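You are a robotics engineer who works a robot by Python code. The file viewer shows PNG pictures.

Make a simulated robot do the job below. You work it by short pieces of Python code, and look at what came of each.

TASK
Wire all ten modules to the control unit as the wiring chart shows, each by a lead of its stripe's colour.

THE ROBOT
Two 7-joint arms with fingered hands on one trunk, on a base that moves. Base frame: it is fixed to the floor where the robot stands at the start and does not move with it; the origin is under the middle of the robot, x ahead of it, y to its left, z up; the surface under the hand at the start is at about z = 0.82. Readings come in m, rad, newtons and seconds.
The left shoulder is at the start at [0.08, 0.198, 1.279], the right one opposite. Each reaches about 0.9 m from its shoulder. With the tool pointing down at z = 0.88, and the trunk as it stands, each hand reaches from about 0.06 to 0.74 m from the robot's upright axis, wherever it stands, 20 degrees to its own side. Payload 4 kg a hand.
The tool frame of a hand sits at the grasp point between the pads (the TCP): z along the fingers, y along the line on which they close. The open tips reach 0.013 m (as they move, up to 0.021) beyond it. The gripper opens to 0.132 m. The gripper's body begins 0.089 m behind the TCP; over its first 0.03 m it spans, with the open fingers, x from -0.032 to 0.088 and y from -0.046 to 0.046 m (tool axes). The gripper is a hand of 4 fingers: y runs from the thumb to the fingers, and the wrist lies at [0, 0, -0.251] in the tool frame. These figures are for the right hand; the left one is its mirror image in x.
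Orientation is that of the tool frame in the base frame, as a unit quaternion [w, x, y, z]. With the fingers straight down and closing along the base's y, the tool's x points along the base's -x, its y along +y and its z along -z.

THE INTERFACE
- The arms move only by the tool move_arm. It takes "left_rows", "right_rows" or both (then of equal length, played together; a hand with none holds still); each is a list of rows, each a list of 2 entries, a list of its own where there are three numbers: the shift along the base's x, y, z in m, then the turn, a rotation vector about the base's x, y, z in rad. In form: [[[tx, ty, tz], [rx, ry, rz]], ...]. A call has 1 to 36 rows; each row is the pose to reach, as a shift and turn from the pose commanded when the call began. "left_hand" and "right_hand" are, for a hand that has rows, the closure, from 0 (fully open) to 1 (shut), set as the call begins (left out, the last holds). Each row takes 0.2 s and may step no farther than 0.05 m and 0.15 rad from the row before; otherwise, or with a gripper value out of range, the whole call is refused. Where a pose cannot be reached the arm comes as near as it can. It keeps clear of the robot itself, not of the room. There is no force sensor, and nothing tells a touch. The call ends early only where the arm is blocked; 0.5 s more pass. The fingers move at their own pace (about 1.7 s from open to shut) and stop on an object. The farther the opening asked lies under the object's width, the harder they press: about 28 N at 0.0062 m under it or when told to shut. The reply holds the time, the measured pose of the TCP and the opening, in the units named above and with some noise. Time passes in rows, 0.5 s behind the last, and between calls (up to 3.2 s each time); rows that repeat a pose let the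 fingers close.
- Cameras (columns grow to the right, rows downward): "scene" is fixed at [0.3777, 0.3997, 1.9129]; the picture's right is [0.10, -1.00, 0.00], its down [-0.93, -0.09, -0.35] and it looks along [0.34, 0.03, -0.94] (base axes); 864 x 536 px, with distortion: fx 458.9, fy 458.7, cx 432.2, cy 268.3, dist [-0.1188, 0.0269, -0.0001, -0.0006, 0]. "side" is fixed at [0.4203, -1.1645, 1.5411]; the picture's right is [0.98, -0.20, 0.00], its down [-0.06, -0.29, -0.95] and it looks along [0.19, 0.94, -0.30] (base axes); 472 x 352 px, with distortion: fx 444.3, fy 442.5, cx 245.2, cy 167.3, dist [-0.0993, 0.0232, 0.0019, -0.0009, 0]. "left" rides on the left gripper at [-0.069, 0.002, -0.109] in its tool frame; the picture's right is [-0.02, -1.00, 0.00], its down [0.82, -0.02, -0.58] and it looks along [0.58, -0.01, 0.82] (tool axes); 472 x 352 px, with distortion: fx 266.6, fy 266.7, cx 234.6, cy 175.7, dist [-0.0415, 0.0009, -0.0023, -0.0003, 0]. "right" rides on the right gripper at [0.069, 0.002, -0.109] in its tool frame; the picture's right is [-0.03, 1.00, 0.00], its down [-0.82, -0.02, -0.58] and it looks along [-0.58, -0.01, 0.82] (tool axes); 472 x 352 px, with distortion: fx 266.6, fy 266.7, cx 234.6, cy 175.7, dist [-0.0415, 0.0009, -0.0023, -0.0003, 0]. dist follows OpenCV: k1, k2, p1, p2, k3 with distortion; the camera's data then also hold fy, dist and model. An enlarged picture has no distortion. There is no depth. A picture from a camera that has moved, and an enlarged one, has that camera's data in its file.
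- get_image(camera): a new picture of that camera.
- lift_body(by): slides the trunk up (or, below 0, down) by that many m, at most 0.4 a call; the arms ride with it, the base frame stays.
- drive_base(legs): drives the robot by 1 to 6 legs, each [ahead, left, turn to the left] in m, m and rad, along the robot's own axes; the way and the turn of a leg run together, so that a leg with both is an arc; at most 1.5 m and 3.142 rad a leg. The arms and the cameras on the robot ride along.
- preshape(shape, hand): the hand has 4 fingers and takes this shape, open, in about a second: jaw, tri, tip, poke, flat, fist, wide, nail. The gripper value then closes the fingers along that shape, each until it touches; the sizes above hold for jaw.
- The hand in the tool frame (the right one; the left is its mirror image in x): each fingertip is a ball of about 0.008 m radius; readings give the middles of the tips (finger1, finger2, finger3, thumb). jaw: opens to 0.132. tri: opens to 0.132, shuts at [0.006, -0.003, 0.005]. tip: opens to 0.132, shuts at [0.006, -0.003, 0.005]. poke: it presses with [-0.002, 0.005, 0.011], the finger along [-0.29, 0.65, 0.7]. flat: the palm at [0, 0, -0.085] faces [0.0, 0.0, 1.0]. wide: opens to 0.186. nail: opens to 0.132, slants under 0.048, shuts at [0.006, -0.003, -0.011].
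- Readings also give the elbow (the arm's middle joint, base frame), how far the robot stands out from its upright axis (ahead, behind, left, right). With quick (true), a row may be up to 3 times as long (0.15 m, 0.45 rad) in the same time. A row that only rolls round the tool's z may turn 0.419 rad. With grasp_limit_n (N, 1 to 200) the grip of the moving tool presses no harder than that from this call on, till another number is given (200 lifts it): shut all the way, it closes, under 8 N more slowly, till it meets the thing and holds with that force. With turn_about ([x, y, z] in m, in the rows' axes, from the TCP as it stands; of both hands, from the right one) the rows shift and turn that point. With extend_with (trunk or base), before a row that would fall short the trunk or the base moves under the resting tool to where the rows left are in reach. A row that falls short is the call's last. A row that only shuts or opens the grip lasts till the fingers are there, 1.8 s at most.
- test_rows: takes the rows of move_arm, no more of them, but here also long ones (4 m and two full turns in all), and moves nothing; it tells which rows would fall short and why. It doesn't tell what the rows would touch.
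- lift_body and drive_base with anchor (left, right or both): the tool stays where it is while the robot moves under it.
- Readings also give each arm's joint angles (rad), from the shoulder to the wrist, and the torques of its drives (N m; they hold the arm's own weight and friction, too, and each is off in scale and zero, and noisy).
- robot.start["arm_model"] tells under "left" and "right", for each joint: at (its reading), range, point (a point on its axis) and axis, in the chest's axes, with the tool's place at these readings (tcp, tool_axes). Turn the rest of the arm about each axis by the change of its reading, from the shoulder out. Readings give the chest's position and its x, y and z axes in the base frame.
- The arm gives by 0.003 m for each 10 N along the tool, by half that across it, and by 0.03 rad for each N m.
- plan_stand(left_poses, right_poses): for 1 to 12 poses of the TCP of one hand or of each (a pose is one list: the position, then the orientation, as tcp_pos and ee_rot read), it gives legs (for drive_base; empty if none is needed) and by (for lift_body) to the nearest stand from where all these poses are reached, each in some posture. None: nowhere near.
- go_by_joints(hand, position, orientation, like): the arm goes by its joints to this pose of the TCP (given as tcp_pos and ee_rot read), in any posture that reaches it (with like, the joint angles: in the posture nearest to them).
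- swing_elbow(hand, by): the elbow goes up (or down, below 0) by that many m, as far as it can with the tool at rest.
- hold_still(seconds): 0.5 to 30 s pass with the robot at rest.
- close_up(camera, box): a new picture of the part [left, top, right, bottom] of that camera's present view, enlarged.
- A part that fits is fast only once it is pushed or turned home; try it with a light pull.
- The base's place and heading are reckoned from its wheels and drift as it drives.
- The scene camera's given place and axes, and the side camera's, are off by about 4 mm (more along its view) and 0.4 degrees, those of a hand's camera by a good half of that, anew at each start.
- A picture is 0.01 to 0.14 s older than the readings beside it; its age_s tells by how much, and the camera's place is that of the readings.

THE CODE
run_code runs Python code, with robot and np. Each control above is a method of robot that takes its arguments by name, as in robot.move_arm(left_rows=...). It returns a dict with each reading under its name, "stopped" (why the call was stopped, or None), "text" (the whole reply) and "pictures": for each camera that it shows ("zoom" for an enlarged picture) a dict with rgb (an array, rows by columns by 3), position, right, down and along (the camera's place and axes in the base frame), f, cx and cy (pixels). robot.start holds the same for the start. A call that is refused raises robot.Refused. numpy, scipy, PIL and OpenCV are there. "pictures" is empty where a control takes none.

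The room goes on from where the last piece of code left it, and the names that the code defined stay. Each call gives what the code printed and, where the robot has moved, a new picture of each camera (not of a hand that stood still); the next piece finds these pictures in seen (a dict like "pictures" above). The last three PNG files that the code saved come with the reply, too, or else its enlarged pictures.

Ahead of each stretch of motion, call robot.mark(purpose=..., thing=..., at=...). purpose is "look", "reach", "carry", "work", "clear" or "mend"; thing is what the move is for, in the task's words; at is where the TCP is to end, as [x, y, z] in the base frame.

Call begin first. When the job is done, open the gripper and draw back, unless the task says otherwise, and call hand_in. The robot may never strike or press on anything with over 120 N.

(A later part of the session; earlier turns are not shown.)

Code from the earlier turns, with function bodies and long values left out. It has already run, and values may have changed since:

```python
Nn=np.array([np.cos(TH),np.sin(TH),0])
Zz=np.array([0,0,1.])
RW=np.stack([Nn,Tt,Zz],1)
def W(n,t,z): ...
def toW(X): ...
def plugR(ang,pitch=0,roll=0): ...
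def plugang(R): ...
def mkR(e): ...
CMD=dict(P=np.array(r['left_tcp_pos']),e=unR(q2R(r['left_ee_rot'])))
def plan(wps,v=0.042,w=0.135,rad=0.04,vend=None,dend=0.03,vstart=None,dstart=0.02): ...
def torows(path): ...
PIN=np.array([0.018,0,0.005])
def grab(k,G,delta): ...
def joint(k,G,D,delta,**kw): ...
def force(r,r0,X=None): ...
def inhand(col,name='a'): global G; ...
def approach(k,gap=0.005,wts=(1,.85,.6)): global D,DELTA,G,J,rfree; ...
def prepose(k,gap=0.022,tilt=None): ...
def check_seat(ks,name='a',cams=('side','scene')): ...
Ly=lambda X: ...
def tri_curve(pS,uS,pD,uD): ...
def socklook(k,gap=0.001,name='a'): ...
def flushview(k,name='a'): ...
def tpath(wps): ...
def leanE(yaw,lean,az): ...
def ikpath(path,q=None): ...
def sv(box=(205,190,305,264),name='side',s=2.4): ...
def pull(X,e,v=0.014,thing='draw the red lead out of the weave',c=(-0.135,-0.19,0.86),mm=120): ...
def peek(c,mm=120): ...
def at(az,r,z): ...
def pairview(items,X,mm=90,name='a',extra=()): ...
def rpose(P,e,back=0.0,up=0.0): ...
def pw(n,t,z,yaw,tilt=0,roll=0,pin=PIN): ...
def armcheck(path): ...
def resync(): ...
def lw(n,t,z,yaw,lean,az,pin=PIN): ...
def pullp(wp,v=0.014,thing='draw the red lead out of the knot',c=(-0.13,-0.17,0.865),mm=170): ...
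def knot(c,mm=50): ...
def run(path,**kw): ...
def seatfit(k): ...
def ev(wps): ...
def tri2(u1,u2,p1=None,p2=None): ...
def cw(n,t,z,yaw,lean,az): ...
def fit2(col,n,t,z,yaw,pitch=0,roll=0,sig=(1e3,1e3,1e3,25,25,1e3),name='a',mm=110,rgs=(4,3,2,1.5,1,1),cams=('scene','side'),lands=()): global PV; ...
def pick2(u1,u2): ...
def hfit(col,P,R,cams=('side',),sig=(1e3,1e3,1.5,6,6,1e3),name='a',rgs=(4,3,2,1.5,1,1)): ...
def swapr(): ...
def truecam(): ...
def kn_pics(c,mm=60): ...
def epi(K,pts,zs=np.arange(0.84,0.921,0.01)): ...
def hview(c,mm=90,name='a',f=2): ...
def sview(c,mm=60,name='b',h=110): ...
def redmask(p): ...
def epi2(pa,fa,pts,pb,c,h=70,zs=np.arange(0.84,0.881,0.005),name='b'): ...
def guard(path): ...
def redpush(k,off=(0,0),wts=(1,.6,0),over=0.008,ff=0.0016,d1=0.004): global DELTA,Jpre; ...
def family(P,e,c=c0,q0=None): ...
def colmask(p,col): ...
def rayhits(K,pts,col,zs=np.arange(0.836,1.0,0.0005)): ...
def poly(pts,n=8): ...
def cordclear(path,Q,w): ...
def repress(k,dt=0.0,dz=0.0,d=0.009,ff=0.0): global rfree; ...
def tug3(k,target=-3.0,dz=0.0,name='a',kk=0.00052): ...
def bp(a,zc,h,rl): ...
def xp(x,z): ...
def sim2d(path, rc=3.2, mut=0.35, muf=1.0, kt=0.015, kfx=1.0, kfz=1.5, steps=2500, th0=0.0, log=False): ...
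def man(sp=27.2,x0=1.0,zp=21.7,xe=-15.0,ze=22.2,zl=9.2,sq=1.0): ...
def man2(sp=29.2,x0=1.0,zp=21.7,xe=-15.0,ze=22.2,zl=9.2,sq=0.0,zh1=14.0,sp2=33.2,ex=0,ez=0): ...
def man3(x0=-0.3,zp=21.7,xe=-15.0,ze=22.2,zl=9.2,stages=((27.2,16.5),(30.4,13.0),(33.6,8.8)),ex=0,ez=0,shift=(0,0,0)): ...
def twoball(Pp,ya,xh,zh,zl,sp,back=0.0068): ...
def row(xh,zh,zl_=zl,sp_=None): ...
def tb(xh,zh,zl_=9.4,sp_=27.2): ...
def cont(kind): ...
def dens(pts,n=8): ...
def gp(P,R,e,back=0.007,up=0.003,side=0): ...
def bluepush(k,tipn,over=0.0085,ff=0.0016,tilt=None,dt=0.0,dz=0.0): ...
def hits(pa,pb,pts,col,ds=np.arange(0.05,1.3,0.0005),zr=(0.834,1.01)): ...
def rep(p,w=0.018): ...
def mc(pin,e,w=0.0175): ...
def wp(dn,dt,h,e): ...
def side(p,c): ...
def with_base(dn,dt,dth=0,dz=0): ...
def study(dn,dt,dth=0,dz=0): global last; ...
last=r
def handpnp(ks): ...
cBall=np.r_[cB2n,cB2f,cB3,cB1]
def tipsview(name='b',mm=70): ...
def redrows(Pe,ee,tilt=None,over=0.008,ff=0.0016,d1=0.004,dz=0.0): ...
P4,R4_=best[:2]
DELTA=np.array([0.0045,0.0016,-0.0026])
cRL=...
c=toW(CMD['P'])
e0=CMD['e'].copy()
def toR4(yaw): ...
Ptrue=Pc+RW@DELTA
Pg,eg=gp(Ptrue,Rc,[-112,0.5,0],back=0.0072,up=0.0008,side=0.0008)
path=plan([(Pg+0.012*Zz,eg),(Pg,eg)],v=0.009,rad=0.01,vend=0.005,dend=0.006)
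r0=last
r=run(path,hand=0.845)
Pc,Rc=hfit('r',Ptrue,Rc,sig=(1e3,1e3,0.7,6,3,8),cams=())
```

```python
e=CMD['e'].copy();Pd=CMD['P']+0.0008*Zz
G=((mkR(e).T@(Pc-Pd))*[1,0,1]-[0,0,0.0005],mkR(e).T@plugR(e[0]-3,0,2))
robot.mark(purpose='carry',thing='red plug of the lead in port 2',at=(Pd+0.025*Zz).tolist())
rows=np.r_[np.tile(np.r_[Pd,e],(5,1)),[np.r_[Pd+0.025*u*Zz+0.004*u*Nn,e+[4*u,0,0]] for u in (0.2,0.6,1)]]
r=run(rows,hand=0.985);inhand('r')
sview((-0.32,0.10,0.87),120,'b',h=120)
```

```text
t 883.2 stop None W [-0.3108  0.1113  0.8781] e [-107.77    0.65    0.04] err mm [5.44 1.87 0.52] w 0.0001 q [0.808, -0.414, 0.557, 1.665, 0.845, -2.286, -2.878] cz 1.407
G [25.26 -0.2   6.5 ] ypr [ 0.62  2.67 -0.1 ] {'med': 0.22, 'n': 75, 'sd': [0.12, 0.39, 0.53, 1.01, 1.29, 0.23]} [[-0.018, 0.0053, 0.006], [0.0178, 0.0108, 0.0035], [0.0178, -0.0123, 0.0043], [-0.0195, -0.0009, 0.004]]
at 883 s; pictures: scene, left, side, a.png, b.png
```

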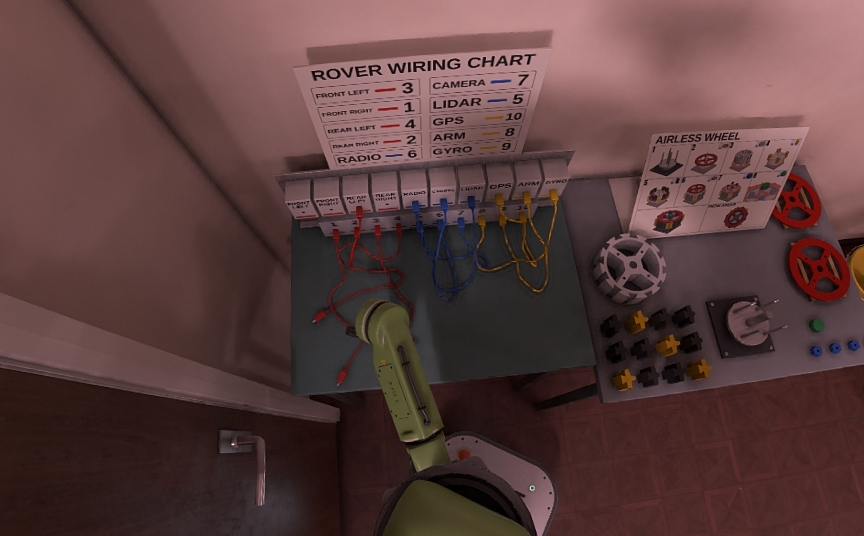

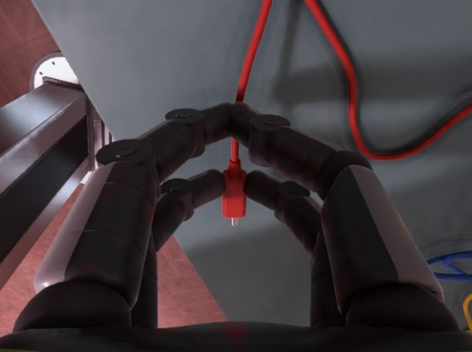

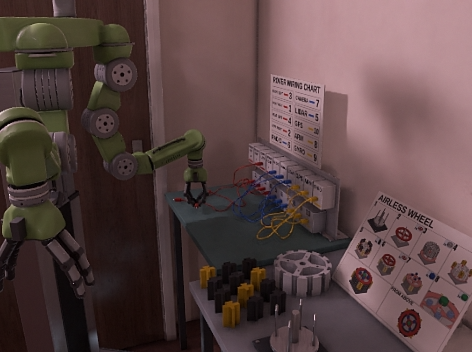

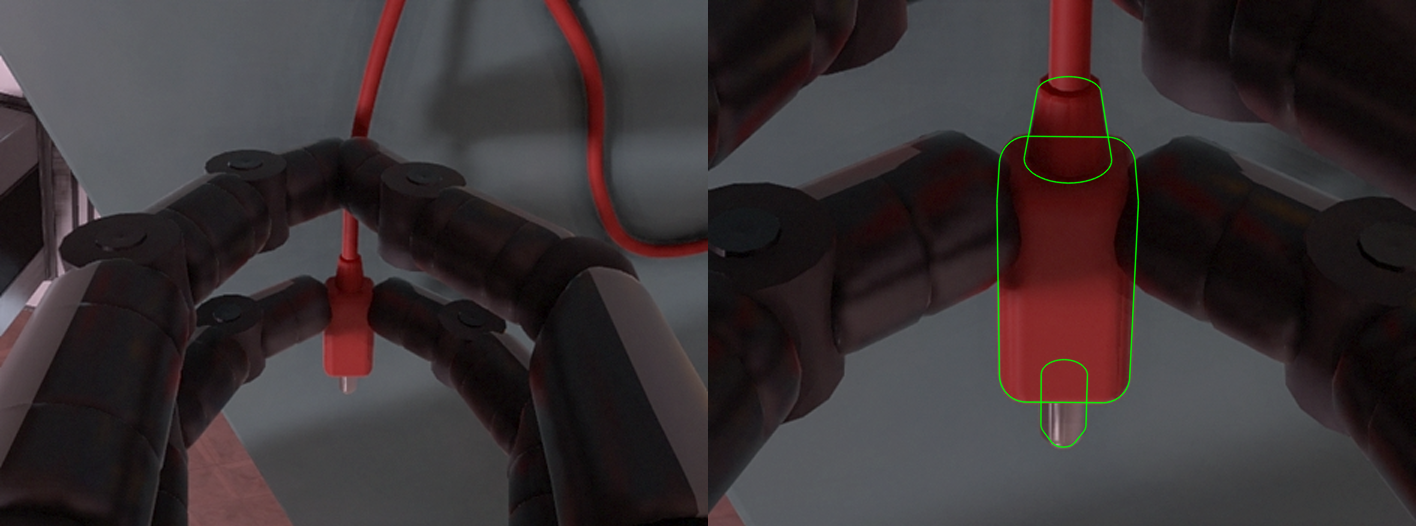

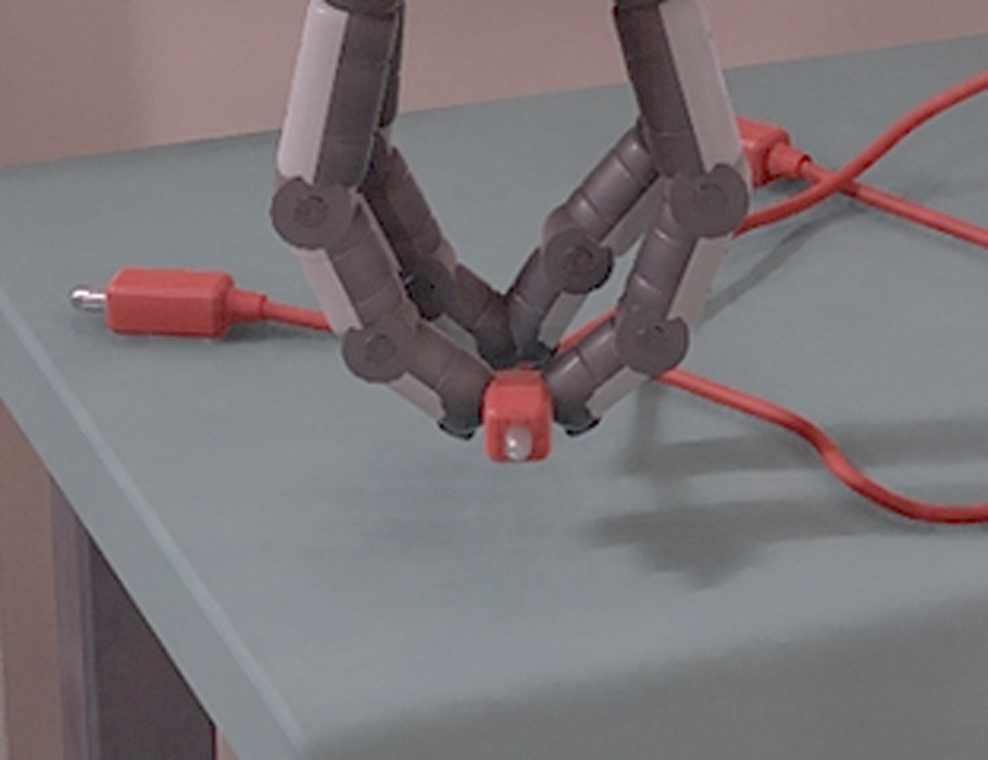

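```python
DELTA=np.array([0.0058,0.0016,-0.0030])
Pe,ee=prepose('RR',tilt=-2.0);c=toW(Pe);print(c,ee)
via=[pw(-0.265,0.088,0.91,-75,0,0),pw(-0.18,0.09,0.972,-34,0,0)]
path=plan(via+[(W(c[0]-0.04,c[1],c[2]+0.004),ee),(Pe,ee)],vend=0.012,rad=0.05);print(len(path),guard(path),cordclear(path,cBall,0.013),cordclear(path,cRL,0.013))
robot.mark(purpose='carry',thing='red plug to module REAR RIGHT',at=Pe.tolist())
rfree=run(path);print(rfree['left_fingertips']);D=grab('RR',G,DELTA);J=joint('RR',G,D,DELTA,gsig=(2,1,2,3,8,4))
sview((-0.15,0.16,0.90),220,'b',h=130)
```

```text
[-0.0757  0.0945  0.9965] [-0.6236 -2.      0.0932]
20 (np.float64(0.0379), 0, np.float64(-2.53), np.float64(-2.86), np.float64(-0.8)) (np.float64(28.0), 19, [-0.043, 0.031, 0.984]) (np.float64(28.7), 19, [-0.039, 0.16, 0.984])
t 887.8 stop None W [-0.0684  0.0974  0.9962] e [-0.26 -1.83  0.18] err mm [ 7.32  2.9  -0.31] w 0.0001 q [0.658, 0.382, 0.791, 0.609, 0.824, -2.279, -0.86] cz 1.4072
[[-0.018, 0.0053, 0.006], [0.0178, 0.0108, 0.0035], [0.0178, -0.0123, 0.0043], [-0.0195, -0.0009, 0.004]]
tip-socket mm [-21.01   0.37  -0.14] sd [0.19 0.15 0.26] plug ypr [0.1  2.34 0.21] sd(r,p,y) [1.09 0.55 0.23]
  delta [ 6.45  1.83 -3.72] drot [-0.02 -0.4   0.21] G [25.59 -0.2   6.96] dG [ 0.32 -0.    0.46  0.21 -1.76 -0.1 ] bias [-0.32  0.06 -0.04] res [(78, 0.2), (25, 0.23), (32, 0.28), (2, 0.13)]
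at 888 s; pictures: scene, left, side, a.png, b.png
```

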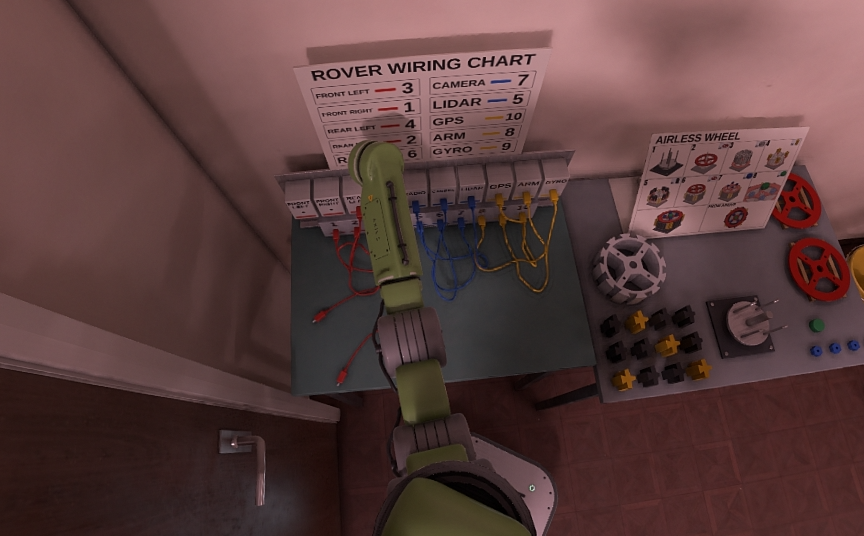

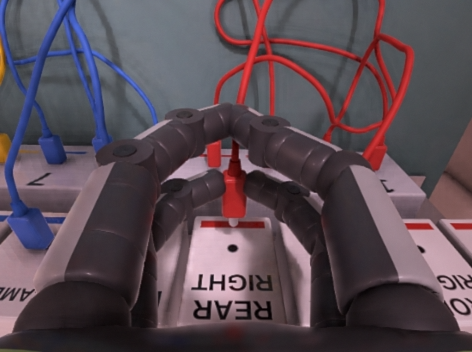

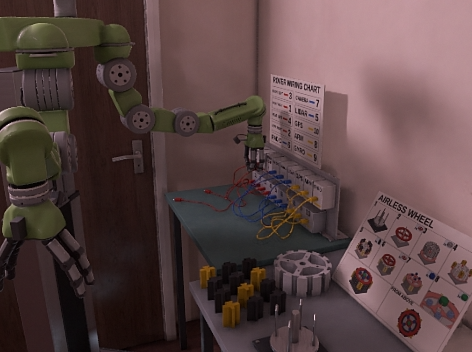

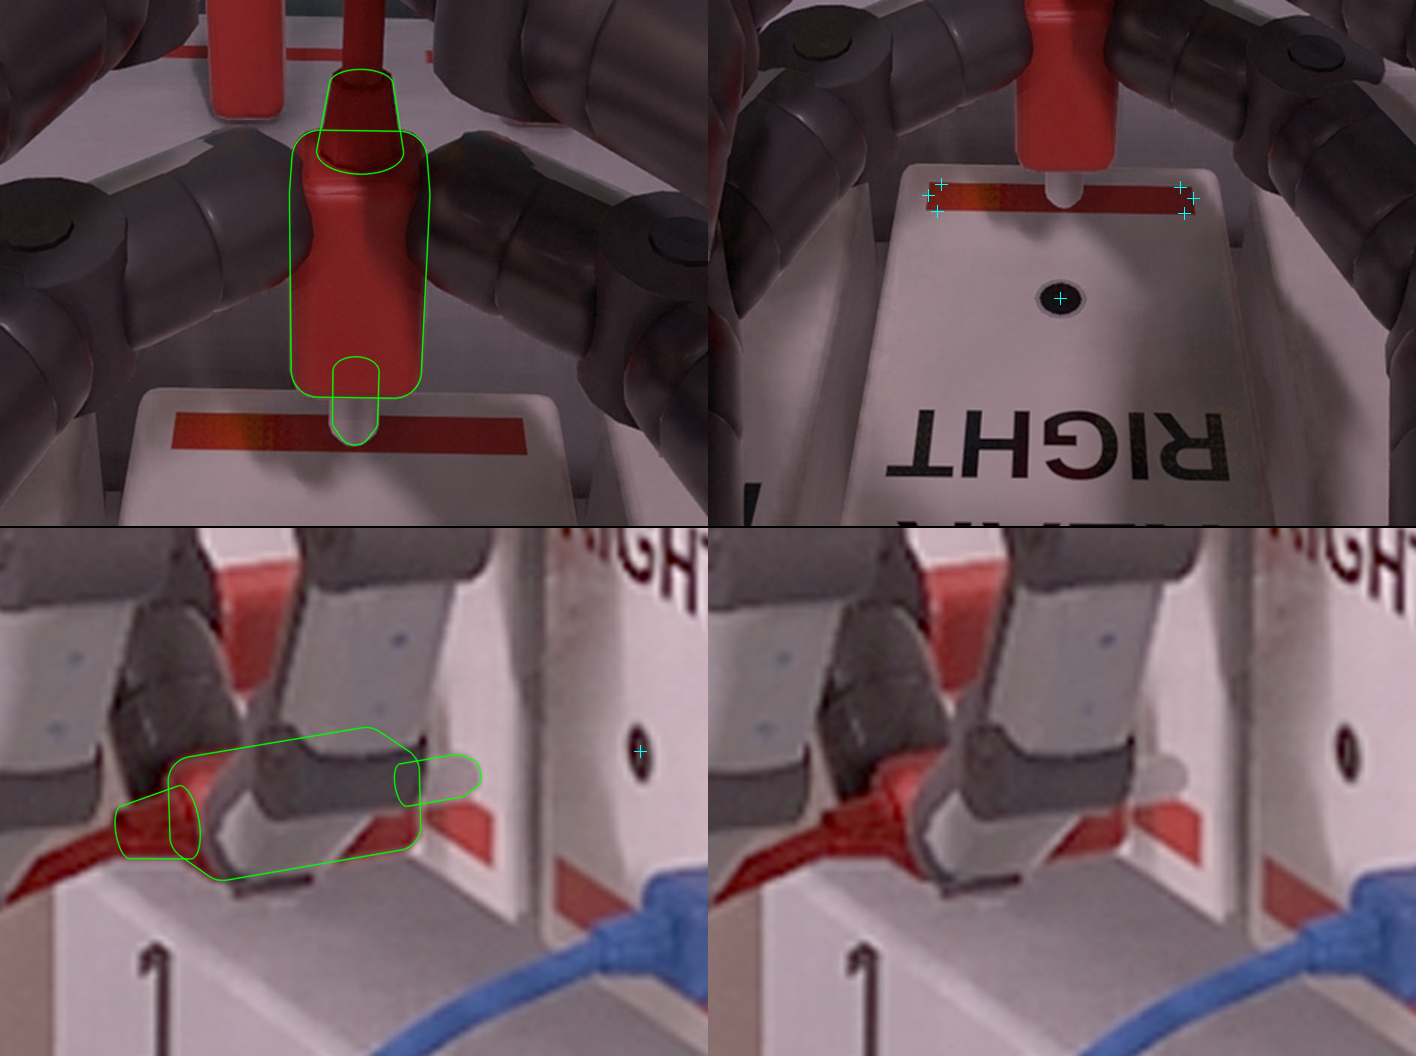

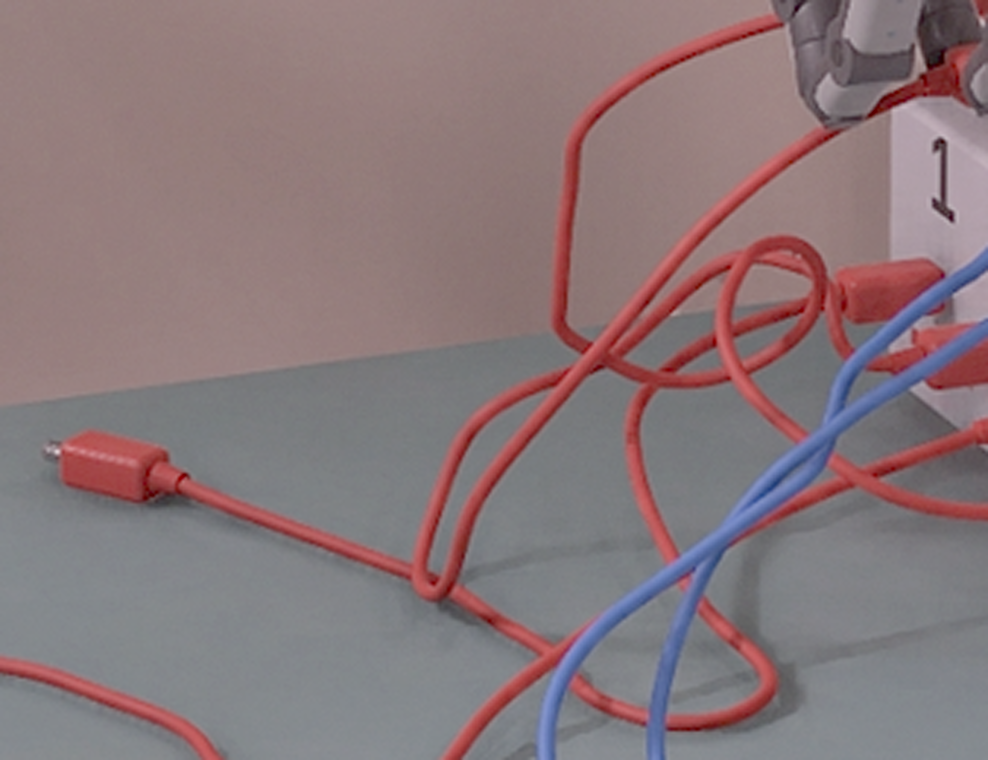

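```python
approach('RR',gap=0.005,wts=(1,.6,0))
```

```text
t 889.5 stop None W [-0.0537  0.0956  0.9986] e [-0.72 -3.21  0.18] err mm [5.76 1.38 0.77] w 0.0001 q [0.653, 0.515, 0.691, 0.532, 0.796, -2.246, -0.883] cz 1.4072
socket not found
tip-socket mm [-4.81 -0.03 -0.06] sd [0.21 0.44 0.32] plug ypr [-0.12  0.98  0.44] sd(r,p,y) [1.04 0.58 0.21]
  delta [ 6.63  1.9  -3.65] drot [-0.02 -0.15  0.07] G [25.63 -0.21  7.01] dG [ 0.04 -0.01  0.04  0.23 -0.29  0.02] bias [-0.61  0.14  0.05] res [(78, 0.54), (26, 0.26), (9, 0.23)]
at 890 s; pictures: scene, left, side, a.png
```

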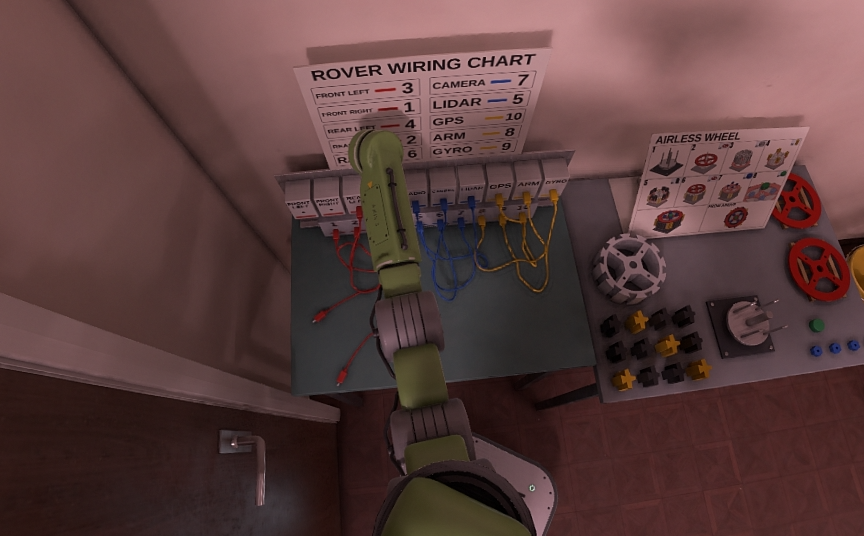

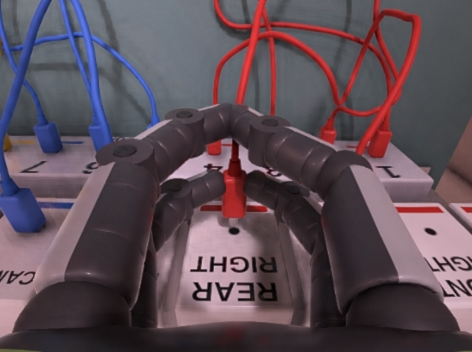

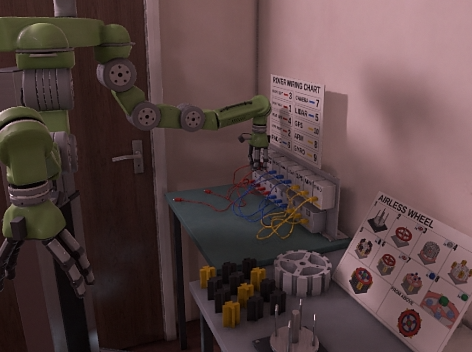

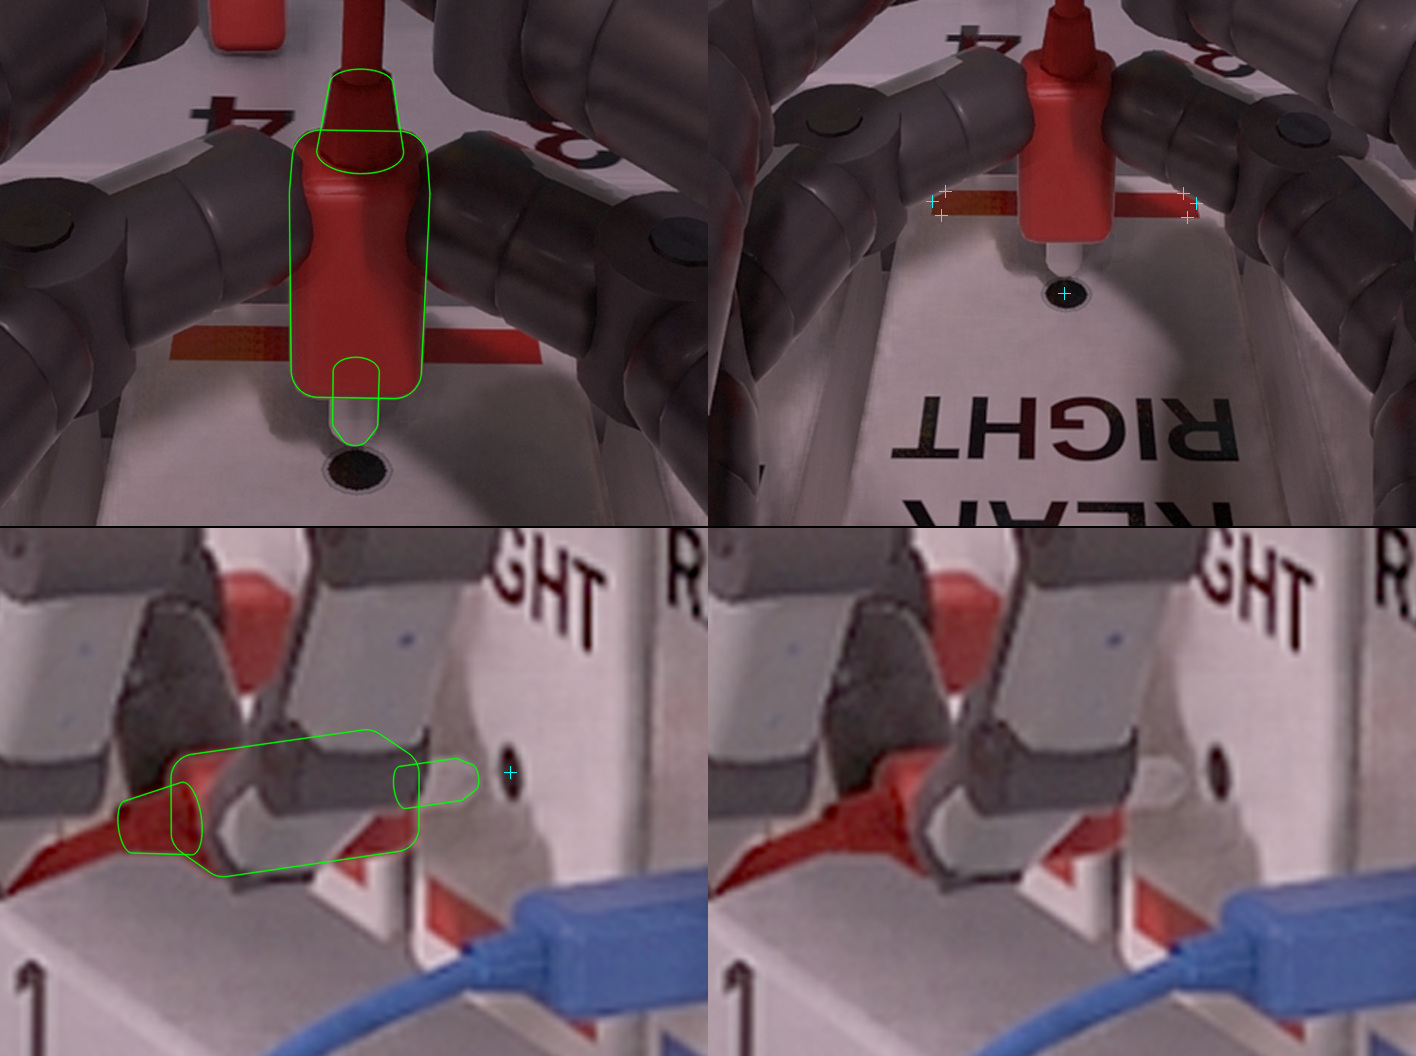

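```python
redpush('RR',off=(0.0002,0.0003),wts=(1,.3,0),over=0.0085,ff=0.0016)
check_seat(['RR'],None,cams=('side',))
```

```text
entered [ 4.8  0.3 -2.1]
t 892.2 stop None W [-0.0375  0.0967  0.998 ] e [-0.72 -3.68 -0.  ] err mm [-0.55  2.4  -2.04] w 0.0001 q [0.649, 0.668, 0.529, 0.494, 0.763, -2.189, -0.915] cz 1.4062
push (array([16.9, -0.5, -0.8]), 4.4) [0.0053, 0.0108, -0.0123, -0.0009]
RR front gap mm -0.01 t,z [0. 0.] [-0.3 -0.7  0.2] 0.22 30 0.41
at 892 s; pictures: scene, left, side, a.png
```

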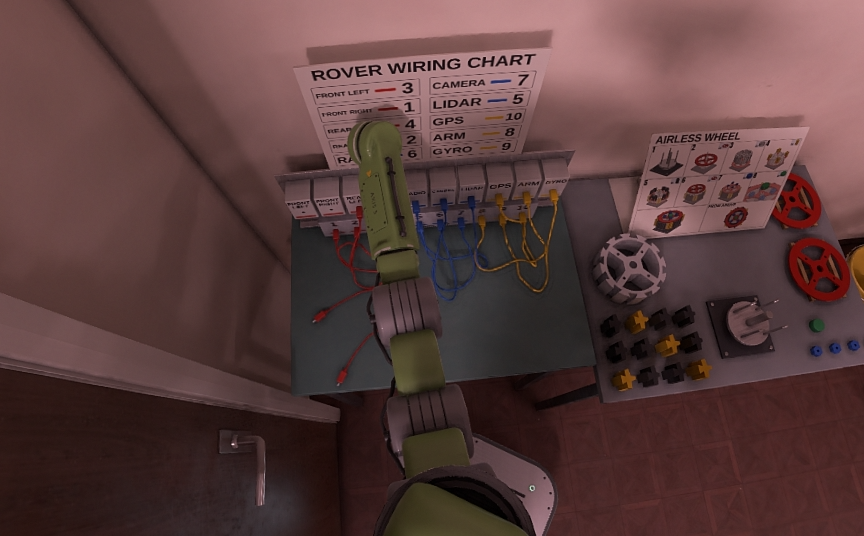

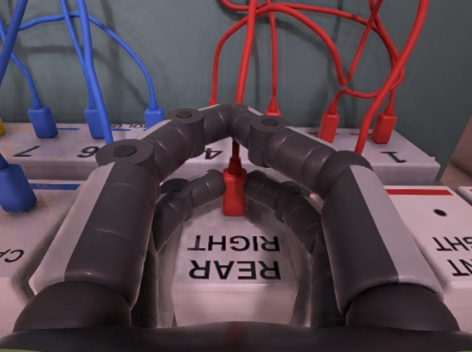

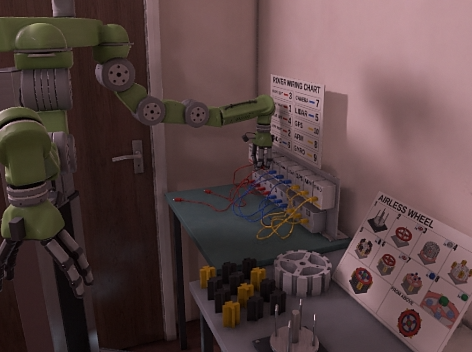

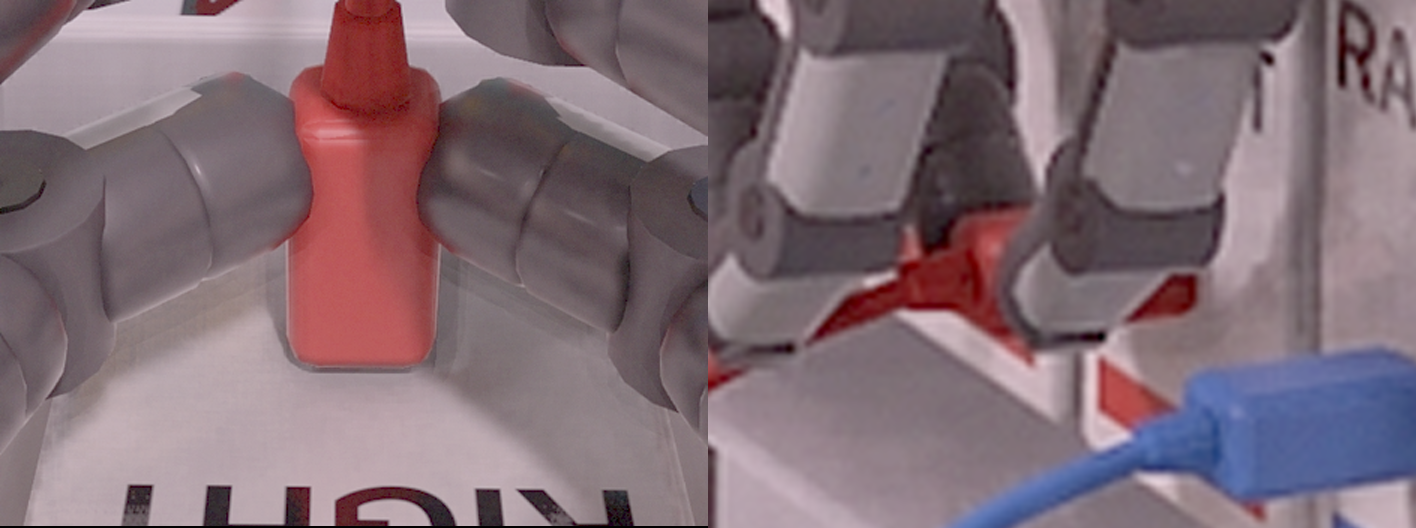

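```python
tug3('RR',dz=-0.0016,kk=0.00055)
check_seat(['RR',2],None,cams=('side',))
peek((-0.16,0.19,0.88),200)
```

```text
t 893.6 stop None W [-0.0388  0.0959  0.9984] e [-0.5  -3.24 -0.15] err mm [ 9.12  1.63 -0.04] w 0.0001 q [0.651, 0.609, 0.59, 0.518, 0.782, -2.217, -0.894] cz 1.4074
pull 10.9 (array([-5. , -1.9,  1.2]), 2.4)
RR front gap mm -0.02 t,z [-0.  -0.1] [-0.2 -0.1  0.2] 0.22 28 0.42
2 front gap mm 0.33 t,z [0.  0.1] [-0.5 -2.   0.2] 0.49 52 0.36
at 894 s; pictures: scene, side, a.png, b.png, c.png
```

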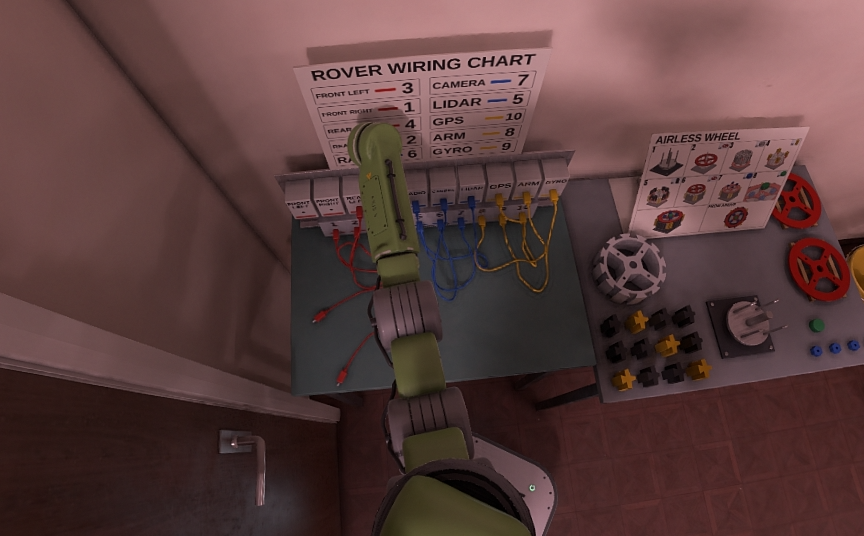

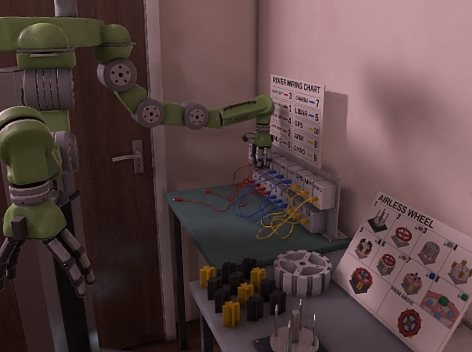

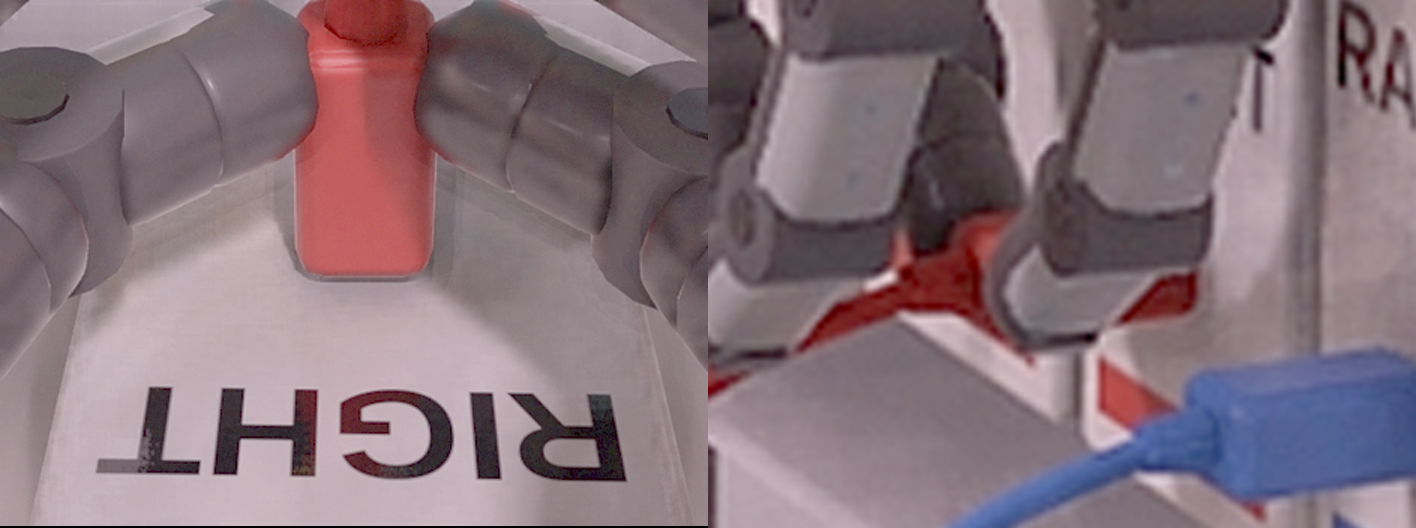

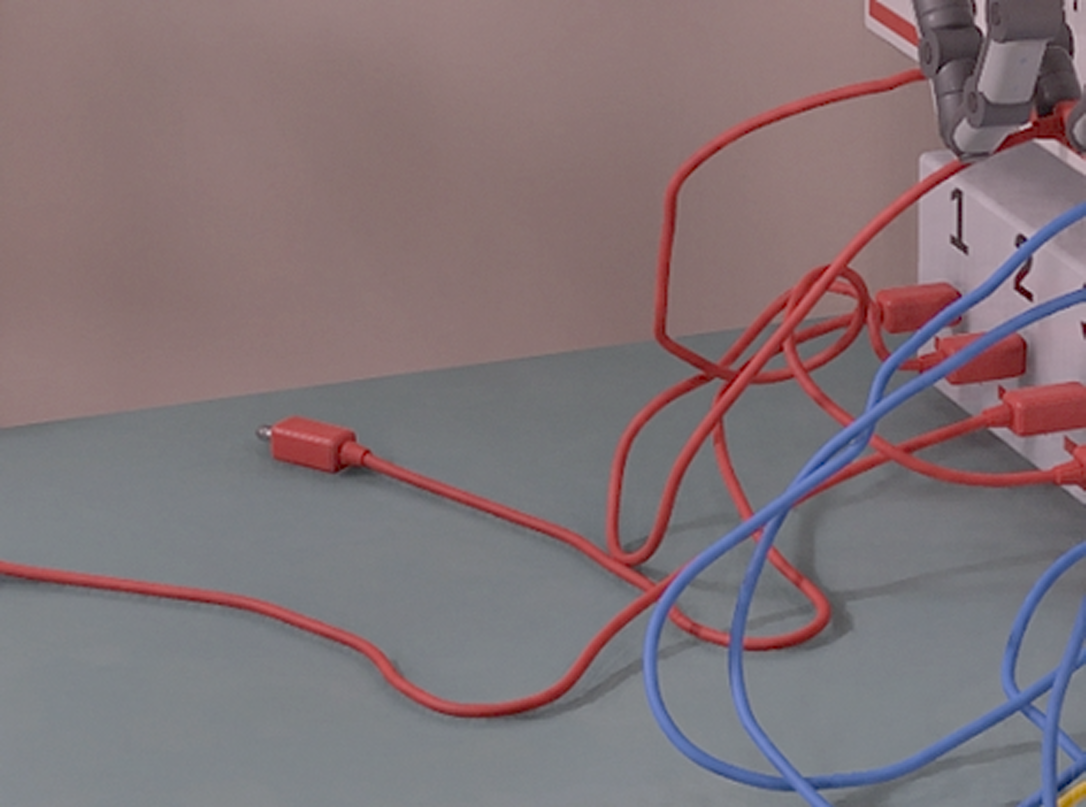

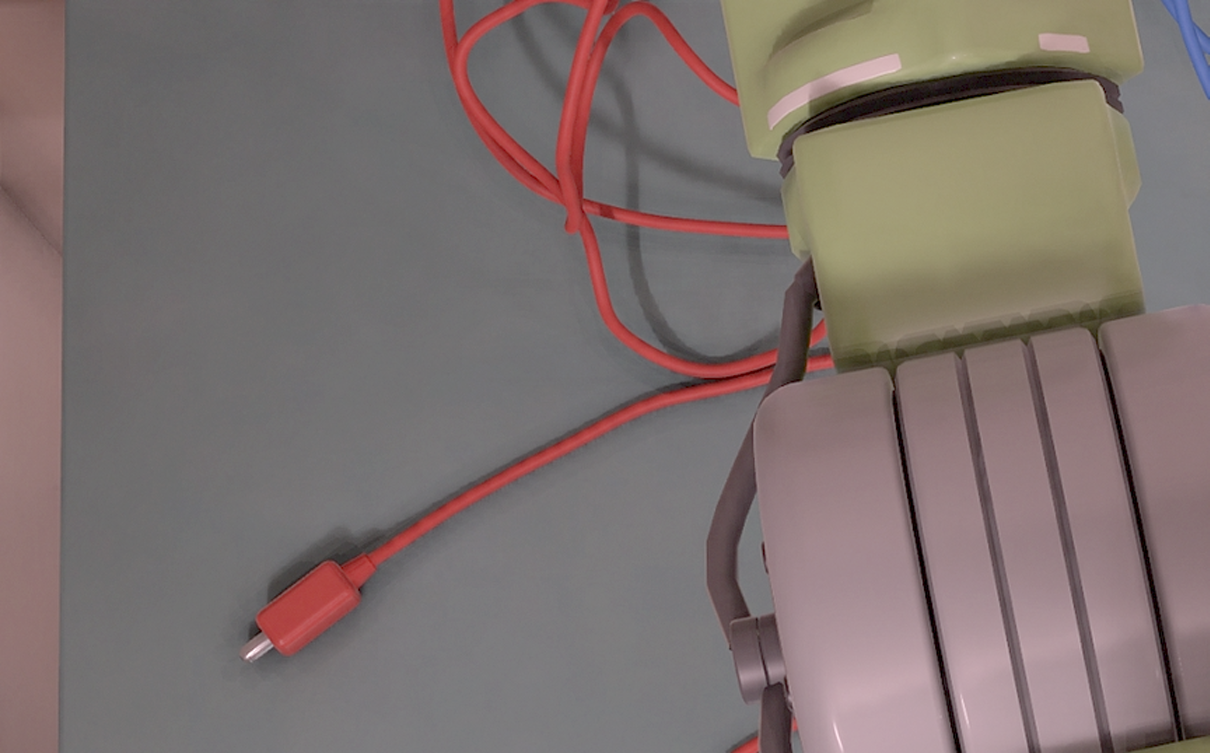

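```python
P1,R1_=fit2('r',-0.2082,0.2855,0.8429,124,name='c',mm=70,sig=(1e3,1e3,1e3,10,5,10))
DELTA=np.array([0.0045,0.0018,-0.0028])
cRR=dens([(-0.036,0.096,0.985),(-0.07,0.10,0.968),(-0.10,0.108,0.94),(-0.125,0.12,0.90),(-0.145,0.135,0.86),(-0.147,0.16,0.853),(-0.135,0.185,0.872),(-0.10,0.195,0.885)])
c=toW(CMD['P']);e0=CMD['e'].copy()
Pg,eg=gp(P1,R1_,[plugang(R1_)[0],0.5,0],back=0.0072,up=0.0015)
wps=[(CMD['P']+0.004*Nn+0.016*Zz,e0),(W(c[0]-0.025,c[1]+0.015,c[2]+0.034),e0*[1,0.5,0.5]+[5,0,0]),(W(-0.16,0.235,1.0),np.array([85,0,0.])),(Pg+0.07*Zz,eg),(Pg+0.026*Zz,eg)]
path=np.r_[[np.r_[CMD['P']+0.004*Nn,e0]]*2,plan(wps,rad=0.05,vstart=0.012,dstart=0.012,vend=0.015)]
print(len(path),guard(path),cordclear(path[4:],cRL,0.019),cordclear(path[4:],cRR,0.019),cordclear(np.r_[Pg,eg][None],np.r_[cRL,cRR],0.019))
```

```text
[-0.2083  0.2856  0.8428] [124.7   0.6   2. ] {'med': 0.15, 'n': 159, 'sd': [0.09, 0.1, 0.2, 1.83, 1.03, 0.54]}
26 (np.float64(0.05), 0, np.float64(-2.39), np.float64(-0.89), np.float64(0.73)) (np.float64(28.4), 6, [-0.067, 0.164, 0.972]) (np.float64(15.8), 0, [-0.036, 0.096, 0.985]) (np.float64(30.3), 0, [-0.115, 0.172, 0.945])
at 894 s; pictures: c.png
```

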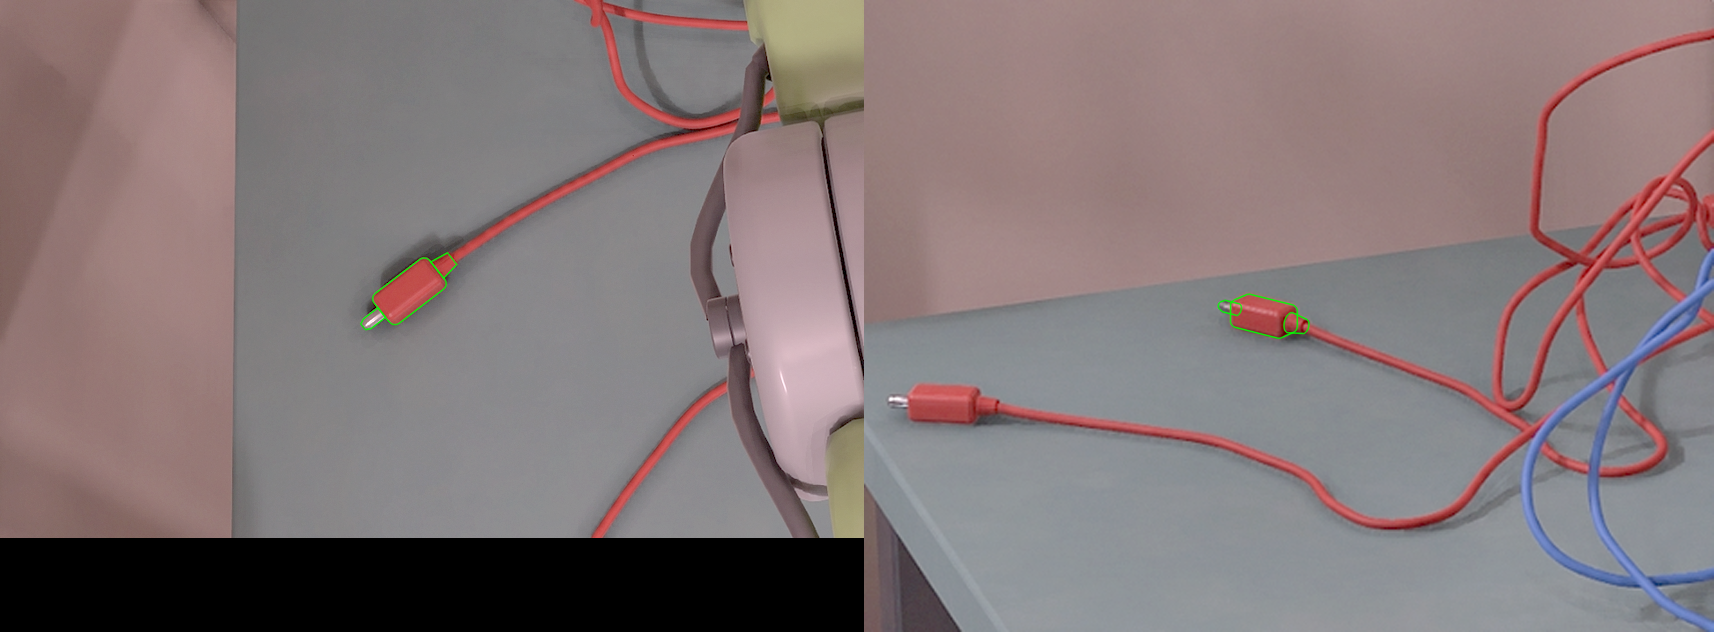

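```python
robot.mark(purpose='clear',thing='the seated REAR RIGHT plug',at=path[4,:3].tolist())
robot.mark(purpose='reach',thing='red plug of the lead in port 1',at=Pg.tolist())
r=run(path,hand=0.85)
Pc,Rc=hfit('r',P1,R1_,sig=(1e3,1e3,0.5,4,3,8),cams=(),rgs=(6,4,3,2,1.5,1,1))
tipsview('b')
check_seat(['RR','RL',2,3,4],None)
```

```text
t 899.2 stop None W [-0.1924  0.2657  0.8778] e [124.66   0.66  -0.1 ] err mm [ 5.98  2.65 -0.08] w 0.0199 q [1.054, -0.007, 1.025, 0.501, 0.567, -1.834, 0.681] cz 1.4082
[-0.2062  0.2853  0.8435] [123.9   0.1  -0.3] {'med': 0.24, 'n': 129, 'sd': [0.14, 0.19, 0.35, 0.77, 1.01, 0.17]}
pinch in plug [-5.79  1.48  0.72]
RR front gap mm -0.06 t,z [-0.2 -0.1] [ 1.3 -0.8  1.4] 0.21 159 0.13
RL front gap mm -0.23 t,z [ 0.1 -0.2] [ 0.6 -0.3  2.5] 0.3 158 0.13
2 front gap mm -0.18 t,z [-0.2  0.1] [-3.6 -1.9  0.6] 0.69 146 0.16
3 front gap mm 0.34 t,z [ 0.1 -0. ] [ 0.7 -0.5  1.2] 0.21 151 0.14
4 front gap mm 0.12 t,z [-0.2 -0.2] [ 0.9  2.1 -2.3] 0.45 148 0.15
at 899 s; pictures: scene, left, side, a.png, b.png
```

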